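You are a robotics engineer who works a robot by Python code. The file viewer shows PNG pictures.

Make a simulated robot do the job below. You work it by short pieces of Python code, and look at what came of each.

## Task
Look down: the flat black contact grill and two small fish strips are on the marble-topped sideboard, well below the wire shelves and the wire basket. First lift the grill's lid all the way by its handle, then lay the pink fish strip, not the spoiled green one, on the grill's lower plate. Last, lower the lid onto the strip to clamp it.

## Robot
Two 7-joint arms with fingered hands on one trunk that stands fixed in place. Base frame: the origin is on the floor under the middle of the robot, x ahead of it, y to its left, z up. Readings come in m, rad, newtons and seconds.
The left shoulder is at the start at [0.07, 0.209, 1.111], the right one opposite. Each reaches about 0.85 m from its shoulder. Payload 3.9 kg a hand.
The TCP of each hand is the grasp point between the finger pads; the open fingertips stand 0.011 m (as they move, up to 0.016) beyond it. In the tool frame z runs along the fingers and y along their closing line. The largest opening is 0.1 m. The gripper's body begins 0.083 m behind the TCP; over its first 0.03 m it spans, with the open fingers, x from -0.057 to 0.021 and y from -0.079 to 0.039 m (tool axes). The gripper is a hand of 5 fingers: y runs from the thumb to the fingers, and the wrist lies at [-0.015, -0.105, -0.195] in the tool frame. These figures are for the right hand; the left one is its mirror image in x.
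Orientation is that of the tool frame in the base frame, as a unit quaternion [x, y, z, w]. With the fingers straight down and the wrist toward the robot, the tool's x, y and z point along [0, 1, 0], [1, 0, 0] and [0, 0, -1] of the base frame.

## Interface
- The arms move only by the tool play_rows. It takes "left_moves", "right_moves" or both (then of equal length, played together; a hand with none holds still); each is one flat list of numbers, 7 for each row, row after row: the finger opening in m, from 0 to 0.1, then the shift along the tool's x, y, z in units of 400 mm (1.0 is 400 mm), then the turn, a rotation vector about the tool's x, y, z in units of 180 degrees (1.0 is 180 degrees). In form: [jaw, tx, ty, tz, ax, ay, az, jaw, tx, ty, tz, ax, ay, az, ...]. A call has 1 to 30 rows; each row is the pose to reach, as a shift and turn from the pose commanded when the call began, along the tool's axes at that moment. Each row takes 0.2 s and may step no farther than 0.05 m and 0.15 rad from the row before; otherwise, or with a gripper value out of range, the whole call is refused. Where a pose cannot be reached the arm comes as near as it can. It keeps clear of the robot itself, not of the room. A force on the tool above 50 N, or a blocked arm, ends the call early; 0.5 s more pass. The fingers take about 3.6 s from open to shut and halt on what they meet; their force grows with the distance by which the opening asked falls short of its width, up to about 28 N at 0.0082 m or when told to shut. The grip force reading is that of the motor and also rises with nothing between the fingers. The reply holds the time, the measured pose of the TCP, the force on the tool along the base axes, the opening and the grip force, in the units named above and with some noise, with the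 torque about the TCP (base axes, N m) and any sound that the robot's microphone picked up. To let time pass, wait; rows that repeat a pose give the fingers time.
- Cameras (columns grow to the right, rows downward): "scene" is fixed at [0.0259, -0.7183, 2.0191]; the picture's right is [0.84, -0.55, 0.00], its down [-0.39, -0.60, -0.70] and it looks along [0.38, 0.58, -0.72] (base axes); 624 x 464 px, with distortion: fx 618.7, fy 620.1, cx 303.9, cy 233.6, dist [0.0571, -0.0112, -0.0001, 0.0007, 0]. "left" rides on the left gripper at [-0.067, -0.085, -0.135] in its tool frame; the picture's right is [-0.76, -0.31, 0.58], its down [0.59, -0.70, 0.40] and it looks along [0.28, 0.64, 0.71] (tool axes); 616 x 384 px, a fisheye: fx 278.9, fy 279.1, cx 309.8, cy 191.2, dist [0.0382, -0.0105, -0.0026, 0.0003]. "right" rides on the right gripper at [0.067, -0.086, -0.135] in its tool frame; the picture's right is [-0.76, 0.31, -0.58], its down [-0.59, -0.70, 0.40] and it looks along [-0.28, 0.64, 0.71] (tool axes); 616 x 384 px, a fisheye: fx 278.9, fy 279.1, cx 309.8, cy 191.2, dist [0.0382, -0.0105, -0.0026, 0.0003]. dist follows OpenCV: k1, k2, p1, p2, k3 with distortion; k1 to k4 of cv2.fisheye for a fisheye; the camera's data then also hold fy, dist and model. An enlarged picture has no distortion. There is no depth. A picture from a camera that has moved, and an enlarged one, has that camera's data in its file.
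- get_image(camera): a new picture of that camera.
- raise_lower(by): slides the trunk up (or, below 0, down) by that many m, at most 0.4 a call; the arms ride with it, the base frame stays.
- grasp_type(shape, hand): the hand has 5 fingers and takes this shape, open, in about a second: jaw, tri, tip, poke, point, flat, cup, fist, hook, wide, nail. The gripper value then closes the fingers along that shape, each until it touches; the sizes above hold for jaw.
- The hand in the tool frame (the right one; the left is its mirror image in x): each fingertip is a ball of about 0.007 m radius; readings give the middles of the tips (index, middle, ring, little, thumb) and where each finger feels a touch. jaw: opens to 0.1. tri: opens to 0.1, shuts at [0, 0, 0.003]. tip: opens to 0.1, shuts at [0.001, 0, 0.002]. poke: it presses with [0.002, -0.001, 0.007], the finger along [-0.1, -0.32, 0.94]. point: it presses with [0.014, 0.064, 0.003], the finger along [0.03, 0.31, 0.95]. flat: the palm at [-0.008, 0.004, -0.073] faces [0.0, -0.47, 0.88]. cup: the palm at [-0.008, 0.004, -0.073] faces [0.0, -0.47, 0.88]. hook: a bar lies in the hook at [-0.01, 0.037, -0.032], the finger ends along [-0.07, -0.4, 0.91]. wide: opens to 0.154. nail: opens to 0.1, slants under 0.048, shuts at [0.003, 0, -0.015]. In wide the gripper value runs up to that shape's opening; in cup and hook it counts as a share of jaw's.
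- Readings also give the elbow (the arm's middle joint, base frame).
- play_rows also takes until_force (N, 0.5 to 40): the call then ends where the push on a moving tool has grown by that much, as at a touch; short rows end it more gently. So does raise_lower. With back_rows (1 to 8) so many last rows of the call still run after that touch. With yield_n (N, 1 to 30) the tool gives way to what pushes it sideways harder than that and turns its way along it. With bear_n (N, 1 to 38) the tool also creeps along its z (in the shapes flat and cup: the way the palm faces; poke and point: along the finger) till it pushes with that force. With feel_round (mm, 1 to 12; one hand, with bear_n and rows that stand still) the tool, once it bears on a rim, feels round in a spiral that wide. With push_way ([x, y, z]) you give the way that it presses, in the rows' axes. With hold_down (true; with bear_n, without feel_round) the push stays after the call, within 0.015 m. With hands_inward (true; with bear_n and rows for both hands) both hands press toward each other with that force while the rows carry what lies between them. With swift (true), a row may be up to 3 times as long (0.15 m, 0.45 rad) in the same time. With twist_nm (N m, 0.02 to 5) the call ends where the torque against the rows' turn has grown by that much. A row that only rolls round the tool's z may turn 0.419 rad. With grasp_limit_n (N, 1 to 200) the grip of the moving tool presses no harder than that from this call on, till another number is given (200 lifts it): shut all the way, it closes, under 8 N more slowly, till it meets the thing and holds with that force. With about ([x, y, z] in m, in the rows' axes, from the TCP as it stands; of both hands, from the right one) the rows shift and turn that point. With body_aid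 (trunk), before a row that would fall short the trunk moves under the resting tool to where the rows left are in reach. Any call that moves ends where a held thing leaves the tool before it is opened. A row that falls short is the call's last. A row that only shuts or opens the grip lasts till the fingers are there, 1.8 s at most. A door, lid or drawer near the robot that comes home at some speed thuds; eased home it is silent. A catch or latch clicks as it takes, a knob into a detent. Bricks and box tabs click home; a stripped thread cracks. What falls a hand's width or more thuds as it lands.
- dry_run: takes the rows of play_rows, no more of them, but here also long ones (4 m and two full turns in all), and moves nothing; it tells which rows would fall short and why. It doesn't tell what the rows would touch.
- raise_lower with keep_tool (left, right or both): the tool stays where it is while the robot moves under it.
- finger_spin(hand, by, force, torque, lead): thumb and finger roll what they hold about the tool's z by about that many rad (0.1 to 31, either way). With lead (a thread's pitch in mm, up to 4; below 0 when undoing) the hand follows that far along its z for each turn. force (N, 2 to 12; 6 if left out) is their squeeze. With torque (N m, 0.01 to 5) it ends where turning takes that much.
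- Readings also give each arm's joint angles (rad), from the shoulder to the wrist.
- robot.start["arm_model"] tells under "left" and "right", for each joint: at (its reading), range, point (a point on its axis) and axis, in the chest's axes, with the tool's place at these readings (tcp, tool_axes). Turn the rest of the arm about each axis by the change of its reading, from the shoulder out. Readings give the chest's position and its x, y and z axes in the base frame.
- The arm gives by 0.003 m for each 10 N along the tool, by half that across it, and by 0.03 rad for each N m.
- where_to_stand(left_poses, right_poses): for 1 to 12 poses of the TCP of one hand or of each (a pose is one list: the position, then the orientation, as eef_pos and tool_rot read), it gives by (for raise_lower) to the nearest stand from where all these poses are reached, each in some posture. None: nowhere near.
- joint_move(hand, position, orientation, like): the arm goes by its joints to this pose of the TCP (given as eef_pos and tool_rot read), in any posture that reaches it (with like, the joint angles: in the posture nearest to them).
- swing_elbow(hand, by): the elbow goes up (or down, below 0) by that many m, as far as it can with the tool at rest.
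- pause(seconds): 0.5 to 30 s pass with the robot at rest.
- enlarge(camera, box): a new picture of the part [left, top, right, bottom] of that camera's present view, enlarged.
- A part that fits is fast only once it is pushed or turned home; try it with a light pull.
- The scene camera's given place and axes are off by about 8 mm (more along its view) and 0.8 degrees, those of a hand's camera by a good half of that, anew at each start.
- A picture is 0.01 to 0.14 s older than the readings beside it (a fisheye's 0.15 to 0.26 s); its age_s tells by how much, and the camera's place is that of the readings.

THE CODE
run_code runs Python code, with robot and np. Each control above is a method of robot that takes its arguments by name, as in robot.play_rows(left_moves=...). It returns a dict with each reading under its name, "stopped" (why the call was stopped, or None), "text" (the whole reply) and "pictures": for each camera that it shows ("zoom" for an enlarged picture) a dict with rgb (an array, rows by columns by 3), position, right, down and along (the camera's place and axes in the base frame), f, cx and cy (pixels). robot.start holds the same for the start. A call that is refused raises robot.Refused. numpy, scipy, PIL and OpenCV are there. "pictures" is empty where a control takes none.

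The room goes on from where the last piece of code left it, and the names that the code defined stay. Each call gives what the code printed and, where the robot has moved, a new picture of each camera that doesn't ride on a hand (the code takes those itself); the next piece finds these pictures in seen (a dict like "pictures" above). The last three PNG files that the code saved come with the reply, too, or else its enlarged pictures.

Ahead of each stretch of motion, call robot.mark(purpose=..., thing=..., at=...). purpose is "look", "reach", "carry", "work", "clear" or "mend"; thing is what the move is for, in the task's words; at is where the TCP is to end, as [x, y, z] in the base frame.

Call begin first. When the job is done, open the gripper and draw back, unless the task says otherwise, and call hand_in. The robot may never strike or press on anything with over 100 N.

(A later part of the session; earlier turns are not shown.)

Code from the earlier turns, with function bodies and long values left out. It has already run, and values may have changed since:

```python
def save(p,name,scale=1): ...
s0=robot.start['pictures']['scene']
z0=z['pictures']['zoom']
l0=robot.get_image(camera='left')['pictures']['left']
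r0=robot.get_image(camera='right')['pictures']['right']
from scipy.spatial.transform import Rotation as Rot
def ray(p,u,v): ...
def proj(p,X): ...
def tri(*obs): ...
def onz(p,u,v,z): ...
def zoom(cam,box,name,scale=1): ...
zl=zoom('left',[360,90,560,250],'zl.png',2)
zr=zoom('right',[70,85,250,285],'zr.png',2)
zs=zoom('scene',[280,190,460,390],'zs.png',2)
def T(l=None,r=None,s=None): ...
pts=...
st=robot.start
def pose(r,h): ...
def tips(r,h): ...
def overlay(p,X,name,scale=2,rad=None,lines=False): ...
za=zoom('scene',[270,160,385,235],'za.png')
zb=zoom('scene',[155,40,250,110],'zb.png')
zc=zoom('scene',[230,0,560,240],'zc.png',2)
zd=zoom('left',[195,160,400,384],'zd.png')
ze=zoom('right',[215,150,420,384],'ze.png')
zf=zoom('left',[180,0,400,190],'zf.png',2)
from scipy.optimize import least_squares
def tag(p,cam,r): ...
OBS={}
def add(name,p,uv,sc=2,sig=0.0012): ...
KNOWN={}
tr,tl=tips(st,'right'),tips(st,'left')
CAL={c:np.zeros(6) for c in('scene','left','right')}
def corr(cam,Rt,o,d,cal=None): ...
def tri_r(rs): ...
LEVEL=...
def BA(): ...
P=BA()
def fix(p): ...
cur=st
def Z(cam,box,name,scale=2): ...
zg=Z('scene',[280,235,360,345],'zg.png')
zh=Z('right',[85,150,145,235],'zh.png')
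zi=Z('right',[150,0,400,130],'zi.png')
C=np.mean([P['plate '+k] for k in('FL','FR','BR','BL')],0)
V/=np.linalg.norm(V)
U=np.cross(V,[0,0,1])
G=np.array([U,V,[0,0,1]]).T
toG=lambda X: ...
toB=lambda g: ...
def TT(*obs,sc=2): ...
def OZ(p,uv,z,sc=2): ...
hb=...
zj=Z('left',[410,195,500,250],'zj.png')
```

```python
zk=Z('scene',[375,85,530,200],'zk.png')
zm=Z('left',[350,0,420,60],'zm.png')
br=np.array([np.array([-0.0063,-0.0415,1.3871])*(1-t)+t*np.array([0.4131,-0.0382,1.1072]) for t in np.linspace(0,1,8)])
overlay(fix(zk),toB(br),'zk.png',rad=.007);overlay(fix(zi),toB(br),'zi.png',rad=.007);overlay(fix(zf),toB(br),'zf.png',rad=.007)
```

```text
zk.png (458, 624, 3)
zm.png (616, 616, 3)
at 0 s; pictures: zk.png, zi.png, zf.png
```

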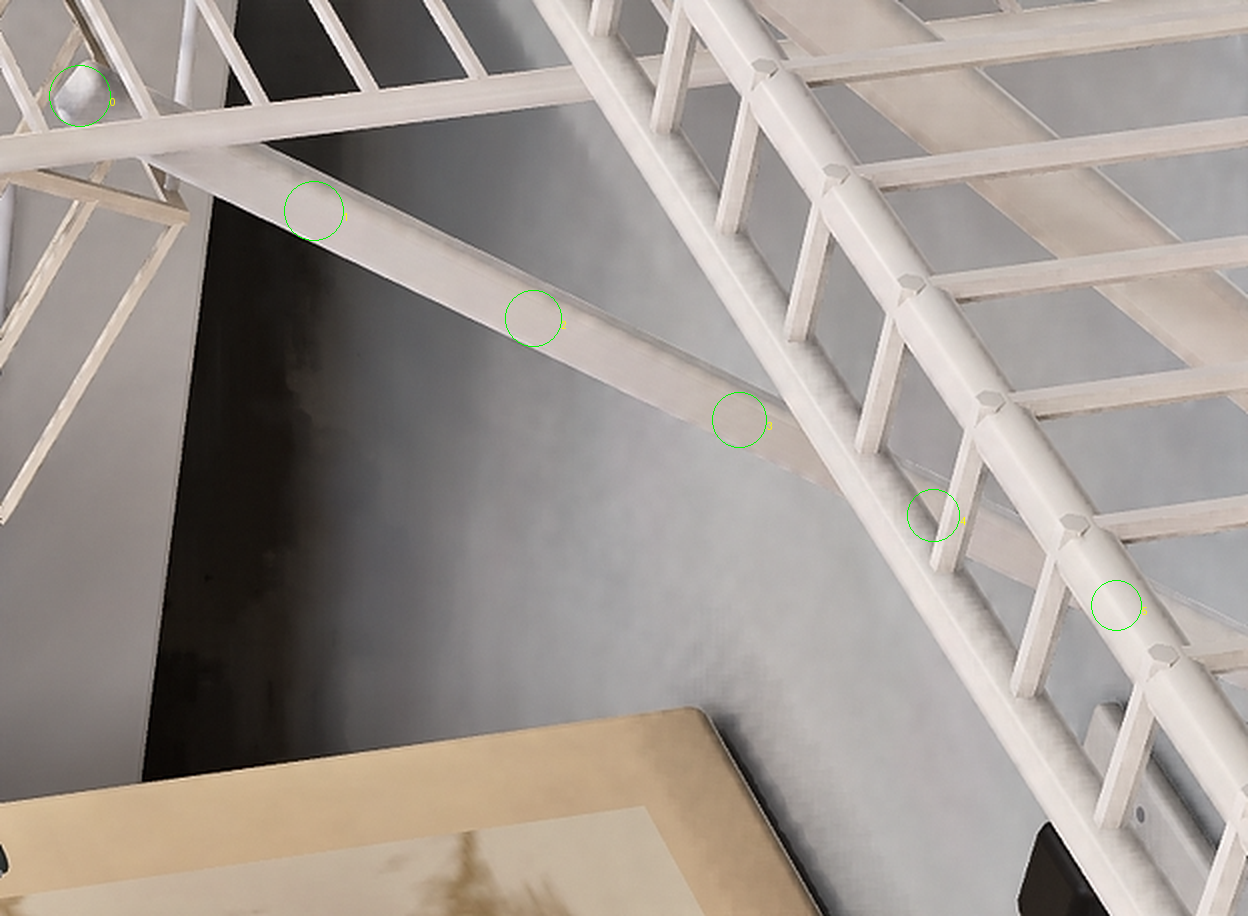

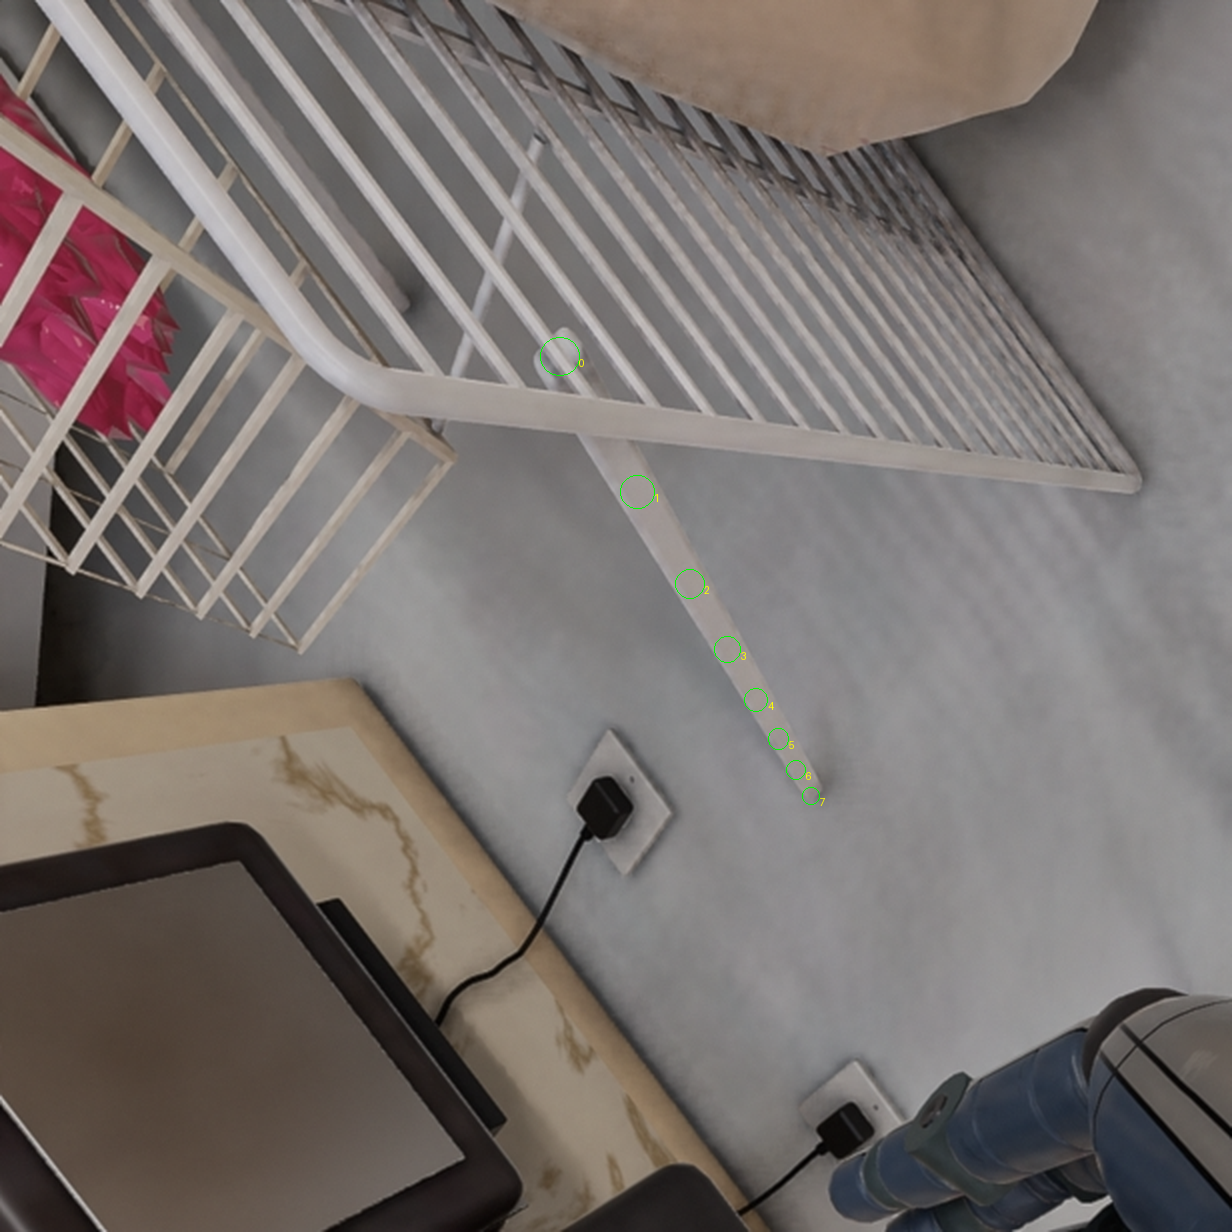

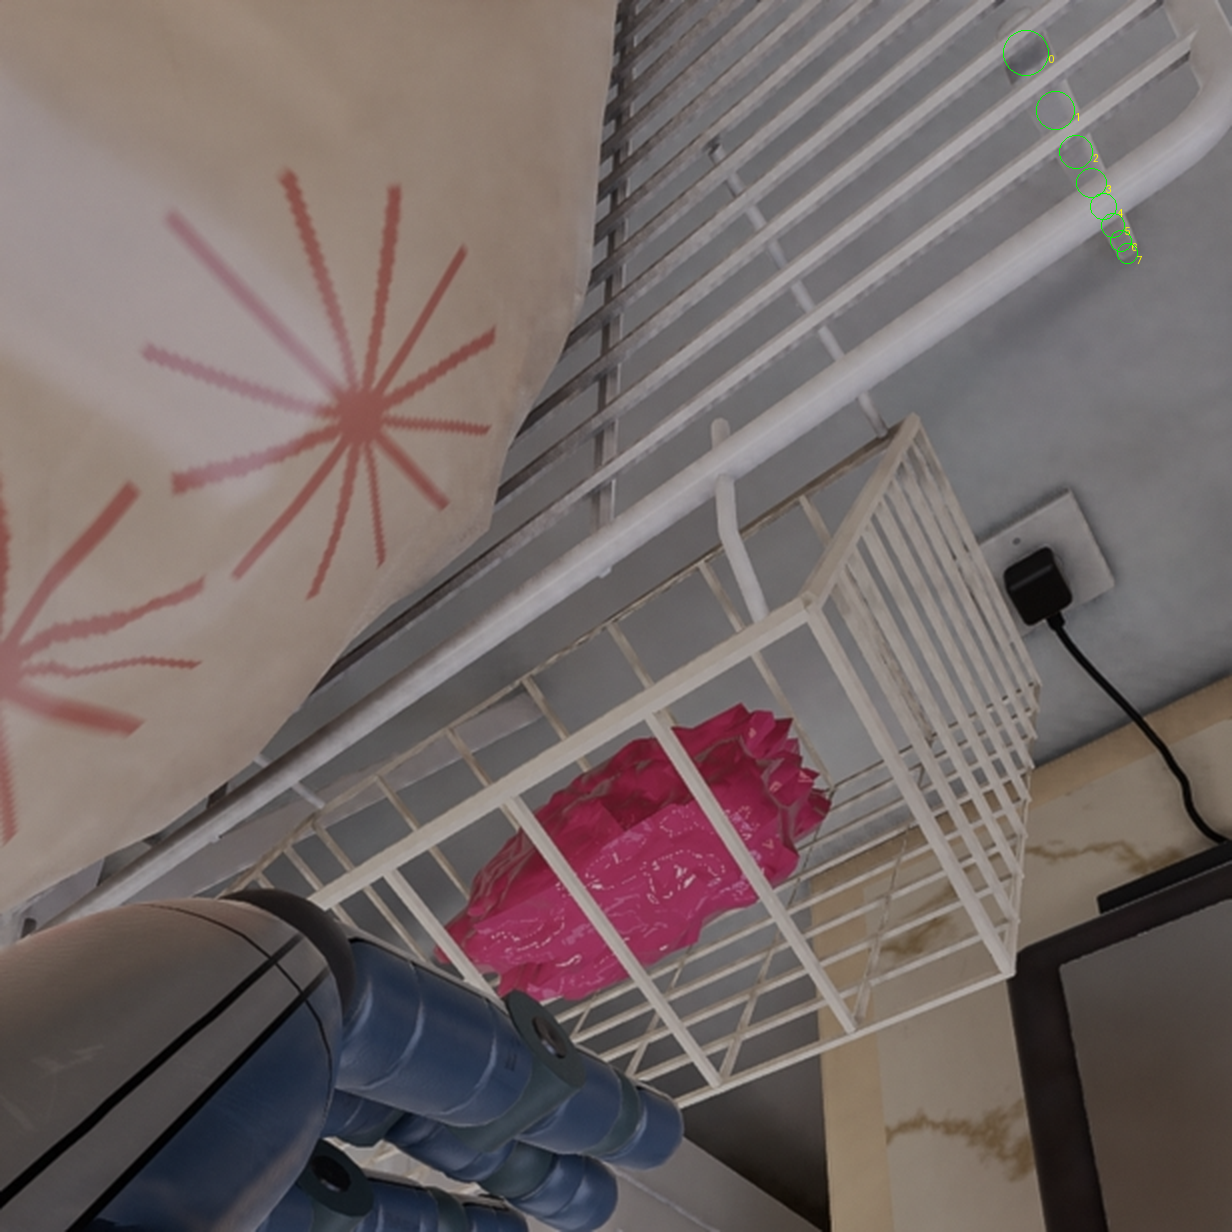

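```python
pl,Rl=pose(st,'left');pr,Rr=pose(st,'right')
def LT(*o): 
    X,_,e=TT(*o);return Rl.inv().apply(X-pl)*[-1,1,1],e
print('idx PIP cap',LT((zb,(987,343)),(zf,(546,1040))))
print('th IP cap',LT((zb,(287,658)),(zd,(814,892))))
print('th MCP',LT((zb,(323,392)),(zd,(490,760))))
def onx(p,uv,x,pp,RR,sc=2):
    o,d=ray(fix(p),(uv[0]+.5)/sc-.5,(uv[1]+.5)/sc-.5);o=RR.inv().apply(o-pp);d=RR.inv().apply(d);return o+d*(x-o[0])/d[0]
print('idx MCP',onx(zb,(838,82),-0.008,pl,Rl),'idx DIP',onx(zb,(1027,450),-0.007,pl,Rl),'mid PIP cap',onx(zb,(1030,228),0.002,pl,Rl),'th CMC',onx(zb,(425,90),-0.003,pl,Rl))
print('little MCP',onx(za,(895,195),-0.046,pr,Rr),'little PIP cap',onx(za,(1019,352),-0.052,pr,Rr))
AM={k:np.array(v) for k,v in st['arm_model']['right'].items()}
def rotm(a,t):
    a=a/np.linalg.norm(a);K=np.array([[0,-a[2],a[1]],[a[2],0,-a[0]],[-a[1],a[0],0]]);return np.eye(3)+np.sin(t)*K+(1-np.cos(t))*K@K
def FK(q,chest):
    R=np.eye(3);t=np.zeros(3);Ps=[];As=[]
    for i in range(7):
        p=R@AM['point'][i]+t;a=R@AM['axis'][i];Ps.append(p+chest);As.append(a/np.linalg.norm(a))
        M=rotm(a,q[i]-AM['at'][i]);R=M@R;t=M@(t-p)+p
    return R@AM['tcp']+t+chest,R@AM['tool_axes'].T,np.array(Ps),np.array(As)
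def IK(q,p,R,chest,it=60):
    q=np.array(q,float)
    for _ in range(it):
        x,Rx,Ps,As=FK(q,chest);e=np.r_[p-x,.3*Rot.from_matrix(R@Rx.T).as_rotvec()]
        if np.linalg.norm(e)<1e-4:break
        J=np.r_[np.cross(As,x-Ps).T,.3*As.T]
        w=np.ones(7)
        for _ in range(2):
            dq=w*((J*w).T@np.linalg.solve((J*w)@(J*w).T+1e-4*np.eye(6),e))
            w=np.where((q+dq<AM['range'][:,0])|(q+dq>AM['range'][:,1]),0.05,w)
        q=np.clip(q+dq*min(1,.2/np.abs(dq).max()),AM['range'][:,0],AM['range'][:,1])
    return q,np.linalg.norm(e)
chest=np.array(st['chest position']);q0=np.array(st['right_joint angles'])
print(FK(q0,chest)[0],pr)
x,Rx,Ps,As=FK(q0,chest);print((Ps-x)@Rx,np.linalg.norm(Ps[3]-Ps[1]),np.linalg.norm(Ps[5]-Ps[3]),toG(Ps[1]))
for e in (.035,.2,.4,.6):
    q=q0.copy();q[3]=e;Ps=FK(q,chest)[2];print(e,np.linalg.norm(Ps[5]-Ps[1]))
```

```text
idx PIP cap (array([ 0.0141,  0.0437, -0.0353]), [0.0001, 0.0001])
th IP cap (array([ 0.0079, -0.0597, -0.0194]), [0.0003, 0.0003])
th MCP (array([ 0.0021, -0.0467, -0.0519]), [0.0005, 0.0005])
idx MCP [-0.008   0.0293 -0.076 ] idx DIP [-0.007   0.0511 -0.0126] mid PIP cap [ 0.002   0.0592 -0.0399] th CMC [-0.003  -0.0258 -0.0897]
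little MCP [-0.046   0.0184 -0.0776] little PIP cap [-0.052   0.0351 -0.0478]
[ 0.3942 -0.1756  1.4037] [ 0.395  -0.1765  1.4013]
[[ 0.0375 -0.3243  0.2921]
 [-0.0317 -0.3244  0.2922]
 [-0.0831 -0.312   0.2237]
 [-0.1807 -0.2691  0.05  ]
 [-0.1433 -0.2164 -0.0412]
 [-0.015  -0.1051 -0.1949]
 [-0.015  -0.072  -0.151 ]] 0.28966319929483264 0.33817294306248014 [-0.4691 -0.4443  1.1118]
0.035 0.6259519253116699
0.2 0.6278290304610724
0.4 0.6244138656874809
0.6 0.614797932146109
at 0 s; pictures: none, as the robot has not moved
```

```python
def seg(a,b,r,n=5,r2=None):
    return [np.r_[np.array(a)*(1-t)+np.array(b)*t,r if r2 is None else r*(1-t)+r2*t] for t in np.linspace(0,1,n)]
def hand(w):
    S=[];h=w/2+.007
    def fing(x,m,pip,tip,ty,r=.008):
        m,pip,tip=map(np.array,(m,pip,tip));L=np.linalg.norm(tip-m)
        a=np.arcsin((ty-m[0])/L)-np.arcsin((tip[0]-m[0])/L);M=np.array([[np.cos(a),np.sin(a)],[-np.sin(a),np.cos(a)]])
        p=m+M@(pip-m);t=m+M@(tip-m);t[1]=min(t[1],.0045)
        return seg([x[0],*m],[x[1],*p],.011,5,r+.0005)+seg([x[1],*p],[x[2],*t],r+.0005,5,.007)
    S+=fing((.01,.007,.006),(.029,-.076),(.044,-.035),(.056,0),h)
    S+=fing((-.01,-.011,-.011),(.031,-.078),(.057,-.04),(.057,.004),h)
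    S+=fing((-.028,-.028,-.028),(.027,-.078),(.05,-.04),(.058,0),h+.001)
    S+=fing((-.046,-.044,-.043),(.018,-.085),(.035,-.048),(.054,-.021),h+.001)
    S+=fing((.002,0,0),(-.028,-.094),(-.06,-.019),(-.058,.003),-h-.001,.009)
    S+=seg([0.005,-.03,-.095],[0.003,-.028-.2*(w-.012),-.06],.018,3,.013)
    for x in(.008,-.017,-.042): S+=seg([x,.02,-.085],[x*.6-.006,-.04,-.125],.016,5,.022)
    S+=seg([-.015,-.06,-.145],[-.015,-.105,-.195],.042,3,.048)
    S+=[np.array([.067,-.092,-.142,.025])]
    return np.array(S)
def dseg(X,a,b):
    t=np.clip((X-a)@(b-a)/((b-a)@(b-a)),0,1);return np.linalg.norm(X-a-t[:,None]*(b-a),axis=1)
def dbox(X,lo,hi,r=0):
    lo=np.array(lo)+r;hi=np.array(hi)-r;q=np.maximum(lo-X,X-hi);return np.linalg.norm(np.maximum(q,0),axis=1)+np.minimum(q.max(1),0)-r
HG=np.array([.150,0,.886])
Rv=lambda deg:Rot.from_rotvec([0,np.radians(deg),0]).as_matrix()
def lidpt(g,th): return (np.asarray(g)-HG)@Rv(th).T+HG
bk=np.array([.0074,.03,1.2089])
def clear(p,R,w,th,S=None):  # p,R in grill axes
    S=hand(w) if S is None else S;X=p+S[:,:3]@R.T;r=S[:,3];XL=lidpt(X,-th)
    d=dict(brace=dseg(X,br[0],br[-1])-.008,
     lid=np.minimum(dbox(XL,[-.139,-.162,.885],[.139,.162,.932],.014),dbox(XL,[-.139,-.163,.895],[.139,.163,.899])),
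     basket=dbox((X-bk)@Rv(24),[-.2,0,0],[0,.35,.1]),
     base=dbox(X,[-.139,-.162,.79],[.139,.162,.865],.01),
     switch=dbox(X,[-.167,-.103,.815],[-.139,-.08,.84]),dial=dbox(X,[-.147,-.022,.805],[-.139,.022,.85]),
     table=dbox(X,[-.128,-.9,0],[.41,.365,.796]),
     juicer=np.minimum(dbox(X,[.045,-.31,.79],[.18,-.2,1.03]),np.minimum(dbox(X,[.005,-.51,.6],[.225,-.29,1.06],.05),dbox(X,[.07,-.445,.79],[.16,-.355,1.165]))),
     shelf=dbox(X,[-.11,-.085,1.385],[.41,.9,1.7]))
    return {k:round(float((v-r).min()),4) for k,v in d.items()}
SH=np.array([-.4691,-.4443,1.1118])
def tube(s):  # s<=0: along the bar (m left of the corner's start), s>0: degrees round the right corner
    if s<=0: return np.array([-.170,-.0416-s,.9045]),0.
    b=np.radians(s);return np.array([-.156-.014*np.cos(b),-.0416-.014*np.sin(b),.9045]),s
def grasp(s,psi,gam,th,depth=0.):
    c,b=tube(s);t=np.array([-np.sin(np.radians(b)),np.cos(np.radians(b)),0])
    z=np.array([np.cos(np.radians(psi)),np.sin(np.radians(psi)),0]);y=np.array([0,0,1.]);R=np.array([np.cross(y,z),y,z]).T
    R=rotm(t,-np.radians(gam))@R
    return lidpt(c+R[:,2]*depth,th),Rv(th)@R
S12=hand(.012);WR=np.array([-.015,-.105,-.195])
for th in (90,95,100,105,110):
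    print('lid',th)
    for s in (-.07,-.05,-.03,-.01,0,20,45,65):
        best=None
        for psi in range(0,85,5):
            for gam in range(0,91,5):
                p,R=grasp(s,psi,gam,th);reach=.627-np.linalg.norm(p+R@WR-SH)
                if reach<-.03: continue
                c=clear(p,R,0,th,S12);m=min(c['brace'],c['lid']+.004,reach+.002,c['basket'])
                if best is None or m>best[0]:best=(round(m,4),psi,gam,c['brace'],c['lid'],round(reach,4))
        print('  ',s,[float(b) for b in best] if best else None)
```

```text
lid 90
   -0.07 [0.01, 35.0, 65.0, 0.0151, 0.006, 0.0494]
   -0.05 [0.0103, 30.0, 65.0, 0.0123, 0.0063, 0.0601]
   -0.03 [0.0092, 0.0, 70.0, 0.0161, 0.0052, 0.0325]
   -0.01 [0.0147, 65.0, 40.0, 0.0147, 0.0125, 0.0594]
   0 [0.0168, 60.0, 40.0, 0.0199, 0.0128, 0.068]
   20 [0.0167, 35.0, 35.0, 0.0167, 0.0127, 0.0642]
   45 [0.0124, 25.0, 30.0, 0.0151, 0.0084, 0.0181]
   65 [0.0046, 30.0, 40.0, 0.0171, 0.0006, 0.0072]
lid 95
   -0.07 [0.0073, 15.0, 75.0, 0.0145, 0.0033, 0.0126]
   -0.05 [0.0074, 5.0, 75.0, 0.011, 0.0034, 0.0095]
   -0.03 [0.0055, 0.0, 80.0, 0.0084, 0.0015, 0.0118]
   -0.01 [0.0053, 70.0, 40.0, 0.0053, 0.0047, 0.0291]
   0 [0.0098, 55.0, 60.0, 0.0098, 0.0063, 0.0499]
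   20 [0.0122, 50.0, 55.0, 0.0122, 0.0087, 0.0678]
   45 [0.0106, 35.0, 45.0, 0.0159, 0.0071, 0.0202]
   65 [0.0017, 40.0, 45.0, 0.0024, -0.0023, 0.0016]
lid 100
   -0.07 [0.0022, 30.0, 85.0, 0.0025, -0.0018, 0.001]
   -0.05 [0.0009, 15.0, 90.0, 0.0022, -0.0031, -0.0004]
   -0.03 [-0.001, 5.0, 90.0, -0.001, -0.0029, -0.0021]
   -0.01 [-0.0023, 20.0, 90.0, -0.0023, -0.0032, 0.0273]
   0 [0.0027, 20.0, 85.0, 0.0027, -0.0013, 0.0368]
   20 [0.0026, 65.0, 25.0, 0.0029, -0.0014, 0.017]
   45 [0.0064, 45.0, 50.0, 0.0091, 0.0024, 0.0145]
   65 [-0.0063, 50.0, 30.0, -0.0063, -0.0078, -0.0047]
lid 105
   -0.07 [-0.0143, 30.0, 80.0, -0.0135, 0.0003, -0.0163]
   -0.05 [-0.0112, 20.0, 90.0, -0.0086, -0.0032, -0.0132]
   -0.03 [-0.0105, 55.0, 55.0, -0.0105, 0.0081, -0.0122]
   -0.01 [-0.0097, 15.0, 90.0, -0.0097, -0.0031, 0.0056]
   0 [-0.0057, 40.0, 90.0, -0.0057, -0.0036, 0.0091]
   20 [-0.0046, 65.0, 90.0, -0.0046, -0.006, -0.0047]
   45 [0.0027, 55.0, 65.0, 0.0038, -0.0013, 0.0008]
   65 [-0.0093, 60.0, 35.0, 0.0028, -0.0133, -0.0105]
lid 110
   -0.07 None
   -0.05 [-0.0245, 30.0, 80.0, -0.0148, 0.0003, -0.0265]
   -0.03 [-0.0148, 35.0, 80.0, -0.0116, -0.0001, -0.0168]
   -0.01 [-0.0114, 40.0, 70.0, -0.0114, 0.0039, -0.0123]
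   0 [-0.0127, 40.0, 90.0, -0.0127, -0.0036, -0.0101]
   20 [-0.0088, 75.0, 65.0, -0.0088, -0.0053, -0.0101]
   45 [-0.0028, 70.0, 55.0, 0.0009, -0.0068, -0.0006]
   65 [-0.0145, 75.0, 55.0, -0.0086, -0.0185, -0.0149]
at 0 s; pictures: none, as the robot has not moved
```

```python
from scipy.spatial.transform import Slerp
for g0 in (0,10,20,30,40):
    p,R=grasp(38,42,g0,0);print(g0,clear(p,R,.04,0),toB(p+R@WR))
def rows(path,p0,R0):  # path: list of (w,p,R) in base axes
    out=[]
    for w,p,R in path:
        out+=[float(w),*(R0.T@(p-p0)/.4),*(Rot.from_matrix(R0.T@R).as_rotvec()/np.pi)]
    return [float(x) for x in out]
def bez(Ps,t):
    Ps=[np.array(p,float) for p in Ps]
    while len(Ps)>1: Ps=[a*(1-t)+b*t for a,b in zip(Ps[:-1],Ps[1:])]
    return Ps[0]
def slerp(Ra,Rb,t): return Ra@Rot.from_rotvec(t*Rot.from_matrix(Ra.T@Rb).as_rotvec()).as_matrix()
def ease(n,a=.2):
    t=(np.arange(n)+.5)/n;v=np.minimum(1,np.minimum(t,1-t)/a+.1);return np.cumsum(v)/v.sum()
def check(path,p0,R0,q,th=0,every=1):
    pp,RR=p0,R0;ch=np.array(cur['chest position'])
    for i,(w,p,R) in enumerate(path):
        q,e=IK(q,p,R,ch);c=clear(toG(p),G.T@R,w,th[i] if np.ndim(th) else th);k=sorted(c,key=c.get)[:2];Ps=FK(q,ch)[2]
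        if i%every==0 or i==len(path)-1: print(i,p.round(3),'st %.3f %.3f'%(np.linalg.norm(p-pp),Rot.from_matrix(RR.T@R).magnitude()),q.round(2),'e%.3f'%e,'sw%.2f'%np.linalg.norm(Ps[5]-Ps[1]),'elb',Ps[3].round(2),[(j,c[j]) for j in k])
        pp,RR=p,R
    return q
CP,CR=pr.copy(),Rr.as_matrix()
pg,Rg=grasp(38,42,20,0)
ppre=toB(pg-Rg[:,2]*.045);Rpre=G@Rg
path=[(.1-.06*t,bez([CP,[.56,-.16,1.2],[.53,-.05,1.06],[.40,-.02,.93],ppre],t),slerp(CR,Rpre,t)) for t in ease(24)]
q1=check(path,CP,CR,q0)
print(robot.dry_run(right_moves=rows(path,CP,CR))['text'])
ths=np.linspace(0,102,18)
op=[(.012,toB(grasp(38,42+6*t/102,20+33*t/102,t)[0]),G@grasp(38,42+6*t/102,20+33*t/102,t)[1]) for t in ths]
check(op,ppre,Rpre,q1,ths)
print(robot.dry_run(right_moves=rows(path[1::2]+op,CP,CR))['text'])
```

```text
ce': 0.4485, 'lid': 0.0116, 'basket': 0.3302, 'base': 0.0144, 'switch': 0.0155, 'dial': 0.0232, 'table': 0.056, 'juicer': 0.2196, 'shelf': 0.4484} [ 0.3913 -0.0094  0.7168]
40 {'brace': 0.4523, 'lid': 0.0075, 'basket': 0.3342, 'base': 0.0104, 'switch': 0.0101, 'dial': 0.0194, 'table': 0.0371, 'juicer': 0.2209, 'shelf': 0.4507} [0.4242 0.0006 0.6997]
0 [ 0.402 -0.176  1.393] st 0.010 0.020 [ 2.94  0.67  1.21  1.36 -0.27 -2.23  1.44] e0.000 sw0.52 elb [ 0.13 -0.37  1.35] [('shelf', 0.1773), ('brace', 0.2395)]
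1 [ 0.414 -0.174  1.377] st 0.021 0.040 [ 2.91  0.73  1.24  1.45 -0.37 -2.14  1.42] e0.000 sw0.51 elb [ 0.13 -0.38  1.34] [('shelf', 0.1708), ('brace', 0.2294)]
2 [ 0.431 -0.17   1.353] st 0.030 0.060 [ 2.87  0.8   1.26  1.58 -0.52 -2.    1.4 ] e0.000 sw0.48 elb [ 0.14 -0.4   1.32] [('shelf', 0.1634), ('brace', 0.217)]
3 [ 0.451 -0.165  1.322] st 0.037 0.080 [ 2.81  0.89  1.28  1.74 -0.71 -1.84  1.39] e0.000 sw0.45 elb [ 0.14 -0.41  1.3 ] [('shelf', 0.1557), ('brace', 0.2055)]
4 [ 0.47  -0.156  1.287] st 0.041 0.097 [ 2.75  0.98  1.28  1.91 -0.92 -1.67  1.41] e0.000 sw0.41 elb [ 0.15 -0.43  1.28] [('shelf', 0.1483), ('brace', 0.1989)]
5 [ 0.484 -0.146  1.252] st 0.039 0.097 [ 2.7   1.05  1.27  2.07 -1.14 -1.52  1.46] e0.000 sw0.37 elb [ 0.15 -0.44  1.26] [('shelf', 0.1457), ('juicer', 0.1858)]
6 [ 0.494 -0.134  1.219] st 0.036 0.097 [ 2.65  1.11  1.23  2.21 -1.38 -1.4   1.55] e0.000 sw0.34 elb [ 0.15 -0.45  1.24] [('shelf', 0.1508), ('juicer', 0.1761)]
7 [ 0.5   -0.122  1.188] st 0.034 0.097 [ 2.59  1.15  1.19  2.34 -1.64 -1.32  1.68] e0.000 sw0.30 elb [ 0.15 -0.46  1.23] [('shelf', 0.1634), ('juicer', 0.1723)]
8 [ 0.502 -0.11   1.157] st 0.033 0.097 [ 2.51  1.17  1.14  2.45 -1.92 -1.29  1.84] e0.000 sw0.27 elb [ 0.16 -0.46  1.22] [('juicer', 0.1732), ('shelf', 0.1822)]
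9 [ 0.501 -0.097  1.128] st 0.032 0.097 [ 2.43  1.16  1.07  2.51 -2.21 -1.3   2.02] e0.010 sw0.25 elb [ 0.17 -0.46  1.21] [('juicer', 0.1564), ('lid', 0.1611)]
10 [ 0.497 -0.085  1.1  ] st 0.031 0.097 [ 2.34  1.1   0.99  2.51 -2.48 -1.37  2.23] e0.037 sw0.25 elb [ 0.19 -0.45  1.21] [('lid', 0.1297), ('juicer', 0.146)]
11 [ 0.492 -0.073  1.073] st 0.030 0.097 [ 2.22  1.02  0.91  2.51 -2.73 -1.53  2.44] e0.048 sw0.25 elb [ 0.22 -0.44  1.2 ] [('lid', 0.1008), ('juicer', 0.1428)]
12 [ 0.485 -0.06   1.048] st 0.029 0.097 [ 2.22  0.83  0.72  2.51 -2.86 -1.78  2.76] e0.039 sw0.25 elb [ 0.25 -0.41  1.22] [('lid', 0.0752), ('base', 0.1393)]
13 [ 0.476 -0.049  1.023] st 0.028 0.097 [ 2.12  0.67  0.64  2.51 -2.86 -2.08  3.  ] e0.017 sw0.25 elb [ 0.28 -0.37  1.22] [('lid', 0.0542), ('base', 0.1164)]
14 [ 0.468 -0.037  1.001] st 0.027 0.097 [ 1.91  0.62  0.71  2.49 -2.86 -2.28  3.  ] e0.025 sw0.26 elb [ 0.31 -0.36  1.17] [('lid', 0.0401), ('base', 0.0972)]
15 [ 0.46  -0.027  0.979] st 0.025 0.097 [ 1.75  0.56  0.74  2.41 -2.86 -2.45  3.  ] e0.052 sw0.28 elb [ 0.32 -0.34  1.14] [('lid', 0.0344), ('base', 0.0816)]
16 [ 0.452 -0.016  0.96 ] st 0.024 0.097 [ 1.63  0.49  0.75  2.32 -2.86 -2.57  3.  ] e0.080 sw0.31 elb [ 0.33 -0.33  1.1 ] [('lid', 0.0366), ('base', 0.07)]
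17 [ 0.446 -0.006  0.942] st 0.022 0.097 [ 1.53  0.43  0.75  2.22 -2.86 -2.67  3.  ] e0.107 sw0.33 elb [ 0.34 -0.31  1.08] [('lid', 0.0425), ('base', 0.0623)]
18 [0.443 0.004 0.925] st 0.019 0.097 [ 1.46  0.37  0.74  2.12 -2.86 -2.75  3.  ] e0.133 sw0.36 elb [ 0.34 -0.29  1.06] [('lid', 0.0442), ('switch', 0.0513)]
19 [0.442 0.014 0.911] st 0.017 0.097 [ 1.41  0.32  0.73  2.01 -2.86 -2.8   3.  ] e0.158 sw0.39 elb [ 0.34 -0.28  1.04] [('switch', 0.0409), ('lid', 0.0421)]
20 [0.444 0.023 0.901] st 0.013 0.080 [ 1.37  0.27  0.72  1.92 -2.86 -2.83  3.  ] e0.177 sw0.41 elb [ 0.34 -0.27  1.03] [('switch', 0.034), ('lid', 0.0412)]
21 [0.448 0.029 0.895] st 0.010 0.060 [ 1.35  0.24  0.72  1.84 -2.86 -2.85  3.  ] e0.190 sw0.43 elb [ 0.34 -0.26  1.03] [('switch', 0.0285), ('lid', 0.0401)]
22 [0.452 0.034 0.891] st 0.007 0.040 [ 1.34  0.22  0.71  1.79 -2.86 -2.85  3.  ] e0.199 sw0.44 elb [ 0.34 -0.25  1.02] [('switch', 0.0246), ('lid', 0.0389)]
23 [0.454 0.036 0.889] st 0.004 0.020 [ 1.33  0.21  0.71  1.76 -2.86 -2.86  3.  ] e0.203 sw0.45 elb [ 0.34 -0.25  1.02] [('switch', 0.0226), ('lid', 0.0381)]
right hand would fall short: row 10, 11, 12, 13, 14, 15, 16, 17, 18, 19, 20, 21, 22, 23, 24 (row 10: joint 4 at its end (1 is at the shoulder); short by 0.008 m and 0.017 rad; another posture of the arm reaches the last pose; with body_aid the robot looks for a place from which the rows are in reach)
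right fingertips at the last pose, as now bent (base frame): [[0.433, 0.035, 0.942], [0.442, 0.02, 0.946], [0.444, 0.003, 0.945], [0.432, -0.018, 0.935], [0.475, 0.042, 0.837]]
0 [0.493 0.051 0.904] st 0.045 0.000 [ 1.39  0.15  0.73  1.68 -2.86 -2.74  3.  ] e0.192 sw0.46 elb [ 0.35 -0.23  1.04] [('lid', 0.0031), ('base', 0.0259)]
1 [0.496 0.05  0.938] st 0.033 0.079 [ 1.45  0.2   0.79  1.79 -2.86 -2.7   3.  ] e0.177 sw0.44 elb [ 0.35 -0.25  1.06] [('lid', 0.0034), ('switch', 0.0444)]
2 [0.503 0.048 0.97 ] st 0.033 0.079 [ 1.5   0.25  0.86  1.89 -2.86 -2.64  3.  ] e0.160 sw0.42 elb [ 0.35 -0.26  1.07] [('lid', 0.0037), ('switch', 0.0502)]
3 [0.513 0.044 1.002] st 0.033 0.079 [ 1.55  0.3   0.93  1.96 -2.86 -2.57  3.  ] e0.141 sw0.40 elb [ 0.35 -0.27  1.09] [('lid', 0.0041), ('switch', 0.0661)]
4 [0.526 0.039 1.032] st 0.033 0.079 [ 1.59  0.35  1.01  2.01 -2.86 -2.48  3.  ] e0.121 sw0.39 elb [ 0.35 -0.28  1.1 ] [('lid', 0.0044), ('switch', 0.0814)]
5 [0.541 0.033 1.061] st 0.033 0.079 [ 1.63  0.4   1.08  2.04 -2.86 -2.38  3.  ] e0.100 sw0.38 elb [ 0.35 -0.3   1.11] [('lid', 0.0044), ('switch', 0.0976)]
6 [0.56  0.026 1.087] st 0.033 0.078 [ 1.66  0.44  1.15  2.05 -2.86 -2.28  3.  ] e0.079 sw0.38 elb [ 0.34 -0.31  1.12] [('lid', 0.0044), ('base', 0.116)]
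7 [0.581 0.018 1.112] st 0.033 0.078 [ 1.69  0.48  1.21  2.03 -2.86 -2.17  3.  ] e0.058 sw0.38 elb [ 0.34 -0.32  1.13] [('lid', 0.0045), ('basket', 0.126)]
8 [0.604 0.009 1.134] st 0.033 0.078 [ 1.72  0.51  1.27  2.   -2.86 -2.05  3.  ] e0.038 sw0.39 elb [ 0.33 -0.32  1.14] [('lid', 0.0045), ('basket', 0.103)]
9 [ 0.629 -0.001  1.153] st 0.033 0.078 [ 1.74  0.53  1.31  1.94 -2.86 -1.94  3.  ] e0.018 sw0.40 elb [ 0.33 -0.33  1.15] [('lid', 0.0045), ('basket', 0.0854)]
10 [ 0.656 -0.011  1.17 ] st 0.033 0.078 [ 1.77  0.54  1.34  1.87 -2.86 -1.82  3.  ] e0.000 sw0.42 elb [ 0.33 -0.33  1.16] [('lid', 0.0045), ('basket', 0.0764)]
11 [ 0.684 -0.022  1.183] st 0.033 0.078 [ 1.8   0.53  1.36  1.78 -2.79 -1.71  2.95] e0.000 sw0.44 elb [ 0.33 -0.33  1.17] [('lid', 0.0045), ('basket', 0.0784)]
12 [ 0.714 -0.034  1.193] st 0.033 0.078 [ 1.84  0.51  1.38  1.68 -2.72 -1.6   2.9 ] e0.000 sw0.46 elb [ 0.33 -0.32  1.18] [('lid', 0.0045), ('basket', 0.0657)]
13 [ 0.744 -0.045  1.2  ] st 0.033 0.077 [ 1.86  0.47  1.39  1.55 -2.66 -1.48  2.83] e0.000 sw0.49 elb [ 0.33 -0.31  1.18] [('lid', 0.0045), ('basket', 0.0482)]
14 [ 0.775 -0.057  1.203] st 0.033 0.077 [ 1.87  0.43  1.39  1.4  -2.59 -1.37  2.76] e0.000 sw0.52 elb [ 0.33 -0.3   1.19] [('lid', 0.0045), ('basket', 0.042)]
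15 [ 0.806 -0.069  1.203] st 0.033 0.077 [ 1.87  0.36  1.39  1.22 -2.52 -1.25  2.66] e0.000 sw0.55 elb [ 0.34 -0.28  1.19] [('lid', 0.0044), ('brace', 0.0279)]
16 [ 0.837 -0.081  1.199] st 0.033 0.077 [ 1.86  0.27  1.39  1.   -2.44 -1.13  2.53] e0.000 sw0.58 elb [ 0.34 -0.26  1.19] [('lid', 0.0044), ('brace', 0.0137)]
17 [ 0.867 -0.093  1.192] st 0.033 0.077 [ 1.84  0.14  1.4   0.69 -2.34 -0.98  2.35] e0.000 sw0.61 elb [ 0.35 -0.22  1.18] [('brace', 0.0036), ('lid', 0.0044)]
right hand would fall short: row 5, 6, 7, 8, 9, 10, 11, 12, 13, 14, 15, 16, 17, 18, 19, 20, 21, 22 (row 5: joint 4 at its end (1 is at the shoulder); short by 0.01 m and 0.035 rad; another posture of the arm reaches the last pose; with body_aid the robot looks for a place from which the rows are in reach)
right fingertips at the last pose, as now bent (base frame): [[0.896, -0.129, 1.225], [0.896, -0.141, 1.212], [0.888, -0.153, 1.202], [0.864, -0.165, 1.2], [0.841, -0.052, 1.164]]
at 0 s; pictures: scene
```

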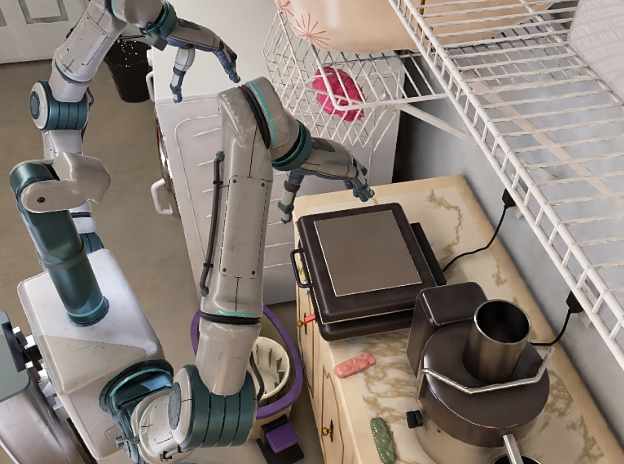

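```python
rng=np.random.default_rng(0)
def margin(q): return float(np.minimum(q-AM['range'][:,0],AM['range'][:,1]-q).min())
def sols(p,R,n=80,ch=None,show=True):
    ch=chest if ch is None else ch;out=[]
    for _ in range(n):
        q,e=IK(rng.uniform(AM['range'][:,0],AM['range'][:,1]),p,R,ch,120)
        if e<5e-4:
            el=FK(q,ch)[2][3]
            if el[1]<-.17 and all(np.abs(q-o[0]).max()>.3 for o in out): out.append((q,el))
    out.sort(key=lambda o:(o[0][5]>0,o[1][2]))
    if show:
        for q,el in out: print('  ',q.round(2),el.round(2),round(margin(q),2))
    return out
def down(yawG,pitch=0):  # fingers down, tool y at yawG in grill axes
    y=np.array([np.cos(np.radians(yawG)),np.sin(np.radians(yawG)),0]);z=np.array([0,0,-1.]);x=np.cross(y,z)
    return rotm(x,-np.radians(pitch))@np.array([x,y,z]).T
for nm,(p,R) in dict(closed=grasp(38,42,10,0),mid=grasp(38,45,30,50),open=grasp(38,48,52,100),pick=(np.array([-.076,-.22,.806]),down(104)),place=(np.array([0,0,.88]),down(80))).items():
    print(nm);sols(toB(p),G@R)
```

```text
closed
   [ 0.15  0.34  2.19  1.63  1.08 -1.25  2.85] [ 0.13 -0.28  0.84] 0.15
   [ 0.35  0.44  1.95  1.63  1.39 -1.42  2.78] [ 0.17 -0.31  0.86] 0.22
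   [ 0.86  0.48  1.33  1.63  2.08 -1.92  2.85] [ 0.27 -0.31  0.93] 0.15
   [ 1.06  0.41  1.09  1.63  2.39 -2.16  2.98] [ 0.3  -0.3   0.96] 0.02
   [ 0.47  0.48  1.79  1.63 -2.47  1.53 -1.27] [ 0.2  -0.31  0.88] 0.39
   [ 0.87  0.47  1.32  1.63 -2.3   1.92 -1.53] [ 0.27 -0.31  0.93] 0.56
   [ 1.21  0.32  0.91  1.63 -2.25  2.4  -1.8 ] [ 0.33 -0.28  0.99] 0.46
   [ 1.35  0.18  0.71  1.63 -2.36  2.79 -2.06] [ 0.34 -0.24  1.03] 0.07
mid
   [ 0.56  0.21  2.42  2.02  2.48 -1.06  1.89] [ 0.24 -0.25  0.88] 0.14
   [ 1.02  0.53  1.99  2.02  2.83 -1.49  2.38] [ 0.3  -0.33  0.98] 0.03
   [ 2.03  0.46  1.01  2.02 -2.69 -1.97 -3.  ] [ 0.32 -0.31  1.22] 0.0
   [ 2.47  0.05  0.6   2.02 -2.26 -1.95 -2.5 ] [ 0.27 -0.2   1.32] 0.45
   [ 0.45  0.07  2.53  2.02 -1.23  0.91 -1.89] [ 0.22 -0.21  0.86] 0.04
   [ 0.76  0.39  2.24  2.02 -1.21  1.28 -1.73] [ 0.27 -0.3   0.92] 0.33
   [ 1.17  0.58  1.85  2.02 -1.14  1.59 -1.57] [ 0.31 -0.34  1.02] 0.49
   [ 1.67  0.59  1.36  2.02 -1.01  1.84 -1.37] [ 0.32 -0.34  1.13] 0.49
   [ 2.05  0.45  0.99  2.02 -0.83  1.98 -1.14] [ 0.32 -0.31  1.22] 0.49
   [ 2.34  0.21  0.72  2.02 -0.57  2.   -0.83] [ 0.29 -0.25  1.29] 0.49
open
   [ 1.74  0.2   1.65  0.81 -2.53 -1.07  2.32] [ 0.35 -0.24  1.16] 0.33
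   [ 1.92  0.18  1.22  0.81 -2.27 -0.99  2.48] [ 0.34 -0.23  1.2 ] 0.52
   [ 2.16 -0.02  0.54  0.81 -1.84 -0.75  2.66] [ 0.32 -0.19  1.25] 0.34
   [ 1.46  0.08  2.34  0.81 -0.45  1.1  -1.73] [ 0.36 -0.21  1.1 ] 0.23
   [ 1.64  0.18  1.88  0.81 -0.13  1.1  -1.51] [ 0.36 -0.23  1.14] 0.58
   [ 1.84  0.2   1.41  0.81  0.21  1.03 -1.28] [ 0.35 -0.24  1.18] 0.6
   [ 1.97  0.15  1.1   0.81  0.44  0.95 -1.13] [ 0.34 -0.23  1.21] 0.56
   [ 2.11  0.05  0.72  0.81  0.75  0.83 -0.95] [ 0.33 -0.2   1.24] 0.45
pick
   [ 0.78  0.87  2.29  1.67 -1.12 -1.48 -0.48] [ 0.23 -0.41  0.98] 0.28
   [ 1.05  0.97  1.93  1.67 -1.01 -1.28 -0.57] [ 0.24 -0.43  1.03] 0.64
   [ 1.39  0.99  1.5   1.67 -0.86 -1.09 -0.7 ] [ 0.25 -0.43  1.08] 0.84
   [ 1.63  0.96  1.18  1.67 -0.72 -0.96 -0.81] [ 0.26 -0.43  1.11] 0.84
   [ 1.99  0.79  0.68  1.67 -0.31 -0.76 -1.14] [ 0.28 -0.4   1.18] 0.84
   [-1.12  2.38 -2.5   1.67 -0.25 -0.74 -1.19] [ 0.28 -0.39  1.19] 0.03
   [ 2.18  0.51  0.32  1.67  0.35 -0.7  -1.63] [ 0.3  -0.34  1.24] 0.78
   [ 2.24  0.25  0.09  1.67  0.9  -0.82 -1.94] [ 0.31 -0.28  1.26] 0.65
   [ 2.23 -0.07 -0.16  1.67  1.44 -1.08 -2.09] [ 0.31 -0.19  1.27] 0.33
   [0.6  0.73 2.56 1.67 0.91 1.69 1.71] [ 0.22 -0.39  0.94] 0.01
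   [0.9  0.93 2.12 1.67 1.3  1.38 1.84] [ 0.23 -0.42  1.  ] 0.45
   [1.19 0.99 1.74 1.67 1.54 1.19 1.87] [ 0.24 -0.43  1.05] 0.82
   [1.77 0.92 1.   1.67 2.06 0.88 1.78] [ 0.26 -0.42  1.13] 0.8
   [1.97 0.81 0.72 1.67 2.38 0.77 1.64] [ 0.27 -0.4   1.17] 0.48
   [-1.14  2.35 -2.46  1.67  2.44  0.76  1.6 ] [ 0.28 -0.4   1.18] 0.01
   [2.13 0.63 0.45 1.67 2.84 0.7  1.36] [ 0.29 -0.37  1.22] 0.03
   [ 2.22 -0.13 -0.21  1.67 -2.24  1.14  0.42] [ 0.32 -0.18  1.26] 0.27
   [ 2.24  0.26  0.1   1.67 -2.68  0.81  0.79] [ 0.31 -0.28  1.26] 0.18
place
   [ 1.23  0.21  2.11  1.01 -1.48 -1.36 -0.02] [ 0.35 -0.24  1.03] 0.46
   [ 1.5   0.28  1.58  1.01 -1.11 -1.07 -0.1 ] [ 0.35 -0.26  1.09] 0.68
   [ 1.75  0.23  1.1   1.01 -0.65 -0.84 -0.29] [ 0.35 -0.25  1.15] 0.63
   [ 1.92  0.09  0.71  1.01 -0.11 -0.72 -0.58] [ 0.35 -0.22  1.19] 0.49
   [ 1.99 -0.01  0.5   1.01  0.25 -0.7  -0.77] [ 0.34 -0.19  1.21] 0.39
   [1.11 0.12 2.38 1.01 0.59 1.51 2.24] [ 0.34 -0.22  1.  ] 0.19
   [1.25 0.22 2.07 1.01 0.94 1.34 2.37] [ 0.35 -0.25  1.03] 0.5
   [1.42 0.28 1.74 1.01 1.29 1.15 2.45] [ 0.35 -0.26  1.07] 0.55
   [1.6  0.27 1.39 1.01 1.68 0.97 2.46] [ 0.35 -0.26  1.12] 0.54
   [1.75 0.23 1.1  1.01 2.05 0.84 2.41] [ 0.35 -0.25  1.15] 0.59
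   [1.96 0.04 0.6  1.01 2.85 0.7  2.1 ] [ 0.35 -0.2   1.2 ] 0.01
at 0 s; pictures: none, as the robot has not moved
```

```python
pg,Rg=grasp(38,42,12,0)
ppre=toB(pg-Rg[:,2]*.07+[-.02,0,.015]);Rpre=G@Rg
qB,e=IK([0.6,0.5,1.6,1.63,-2.4,1.65,-1.35],ppre,Rpre,chest);print(qB,e,ppre)
jp=[(.1,*FK(q0+(qB-q0)*t,chest)[:2]) for t in np.linspace(0,1,21)]
for t,(w,p,R) in zip(np.linspace(0,1,21),jp):
    c=clear(toG(p),G.T@R,w,0);k=sorted(c,key=c.get)[:2]
    print(round(t,2),p.round(3),'dev %.3f'%dseg(p[None],CP,ppre)[0],R[:,2].round(2),R[:,1].round(2),[(j,c[j]) for j in k])
print(sum(Rot.from_matrix(a[2].T@b[2]).magnitude() for a,b in zip(jp[:-1],jp[1:])),Rot.from_matrix(CR.T@Rpre).magnitude())
r=robot.dry_run(right_moves=rows(jp[1:],CP,CR));print(r)
```

```text
[ 0.4738  0.6071  1.5948  1.8256 -2.5797  1.7534 -1.5075] 3.9450658721220336e-07 [0.4105 0.034  0.905 ]
0.0 [ 0.394 -0.176  1.404] dev 0.003 [-0. -0. -1.] [ 1.  0. -0.] [('shelf', 0.1802), ('brace', 0.2452)]
0.05 [ 0.44  -0.15   1.369] dev 0.046 [-0.02  0.03 -1.  ] [ 1.    0.09 -0.02] [('shelf', 0.1357), ('brace', 0.1913)]
0.1 [ 0.485 -0.126  1.332] dev 0.089 [-0.03  0.06 -1.  ] [ 0.98  0.19 -0.01] [('shelf', 0.0986), ('brace', 0.1477)]
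0.15 [ 0.526 -0.101  1.293] dev 0.130 [-0.01  0.08 -1.  ] [0.96 0.28 0.01] [('shelf', 0.0666), ('brace', 0.1126)]
0.2 [ 0.562 -0.077  1.251] dev 0.166 [ 0.02  0.11 -0.99] [0.93 0.38 0.06] [('shelf', 0.0532), ('brace', 0.0891)]
0.25 [ 0.594 -0.054  1.208] dev 0.196 [ 0.07  0.14 -0.99] [0.88 0.46 0.12] [('shelf', 0.068), ('brace', 0.0851)]
0.3 [ 0.62  -0.03   1.166] dev 0.221 [ 0.12  0.18 -0.98] [0.81 0.54 0.2 ] [('basket', 0.0619), ('shelf', 0.0806)]
0.35 [ 0.639 -0.006  1.124] dev 0.240 [ 0.18  0.22 -0.96] [0.74 0.61 0.29] [('basket', 0.0522), ('shelf', 0.1069)]
0.4 [0.651 0.018 1.084] dev 0.252 [ 0.25  0.28 -0.93] [0.64 0.67 0.38] [('basket', 0.0589), ('lid', 0.1202)]
0.45 [0.656 0.041 1.047] dev 0.257 [ 0.32  0.34 -0.88] [0.54 0.7  0.47] [('lid', 0.078), ('basket', 0.0793)]
0.5 [0.654 0.063 1.014] dev 0.255 [ 0.39  0.42 -0.82] [0.43 0.71 0.56] [('lid', 0.0399), ('juicer', 0.0935)]
0.55 [0.645 0.082 0.986] dev 0.248 [ 0.46  0.49 -0.74] [0.32 0.69 0.65] [('lid', 0.0068), ('base', 0.0738)]
0.6 [0.63  0.099 0.963] dev 0.235 [ 0.52  0.56 -0.65] [0.21 0.65 0.73] [('lid', -0.0205), ('base', 0.0465)]
0.65 [0.609 0.111 0.945] dev 0.217 [ 0.57  0.63 -0.53] [0.1  0.59 0.8 ] [('lid', -0.0317), ('base', 0.0251)]
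0.7 [0.585 0.119 0.933] dev 0.196 [ 0.62  0.67 -0.4 ] [0.01 0.51 0.86] [('lid', -0.0393), ('base', 0.0096)]
0.75 [0.557 0.12  0.925] dev 0.171 [ 0.67  0.69 -0.27] [-0.07  0.42  0.91] [('lid', -0.0212), ('base', -0.0007)]
0.8 [0.528 0.115 0.92 ] dev 0.144 [ 0.72  0.69 -0.13] [-0.13  0.32  0.94] [('base', -0.0002), ('dial', 0.0072)]
0.85 [0.498 0.103 0.917] dev 0.113 [ 0.76  0.65 -0.01] [-0.17  0.22  0.96] [('dial', 0.0148), ('base', 0.0201)]
0.9 [0.469 0.085 0.915] dev 0.078 [0.81 0.57 0.1 ] [-0.2   0.12  0.97] [('dial', 0.0345), ('switch', 0.0397)]
0.95 [0.439 0.062 0.911] dev 0.040 [0.86 0.47 0.17] [-0.21  0.03  0.98] [('switch', 0.0427), ('base', 0.0613)]
1.0 [0.41  0.034 0.905] dev 0.000 [0.91 0.35 0.21] [-0.2  -0.06  0.98] [('switch', 0.0528), ('base', 0.0802)]
2.7091100996810855 1.807205783444765
{'stopped': None, 'text': 'every row is in reach\nright fingertips at the last pose, as now bent (base frame): [[0.397, 0.035, 0.96], [0.406, 0.021, 0.964], [0.409, 0.003, 0.963], [0.396, -0.018, 0.955], [0.424, 0.037, 0.851]]', 'every row is in reach': '', 'right fingertips at the last pose, as now bent (base frame)': [[0.397, 0.035, 0.96], [0.406, 0.021, 0.964], [0.409, 0.003, 0.963], [0.396, -0.018, 0.955], [0.424, 0.037, 0.851]], 'pictures': {}}
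at 0 s; pictures: scene
```

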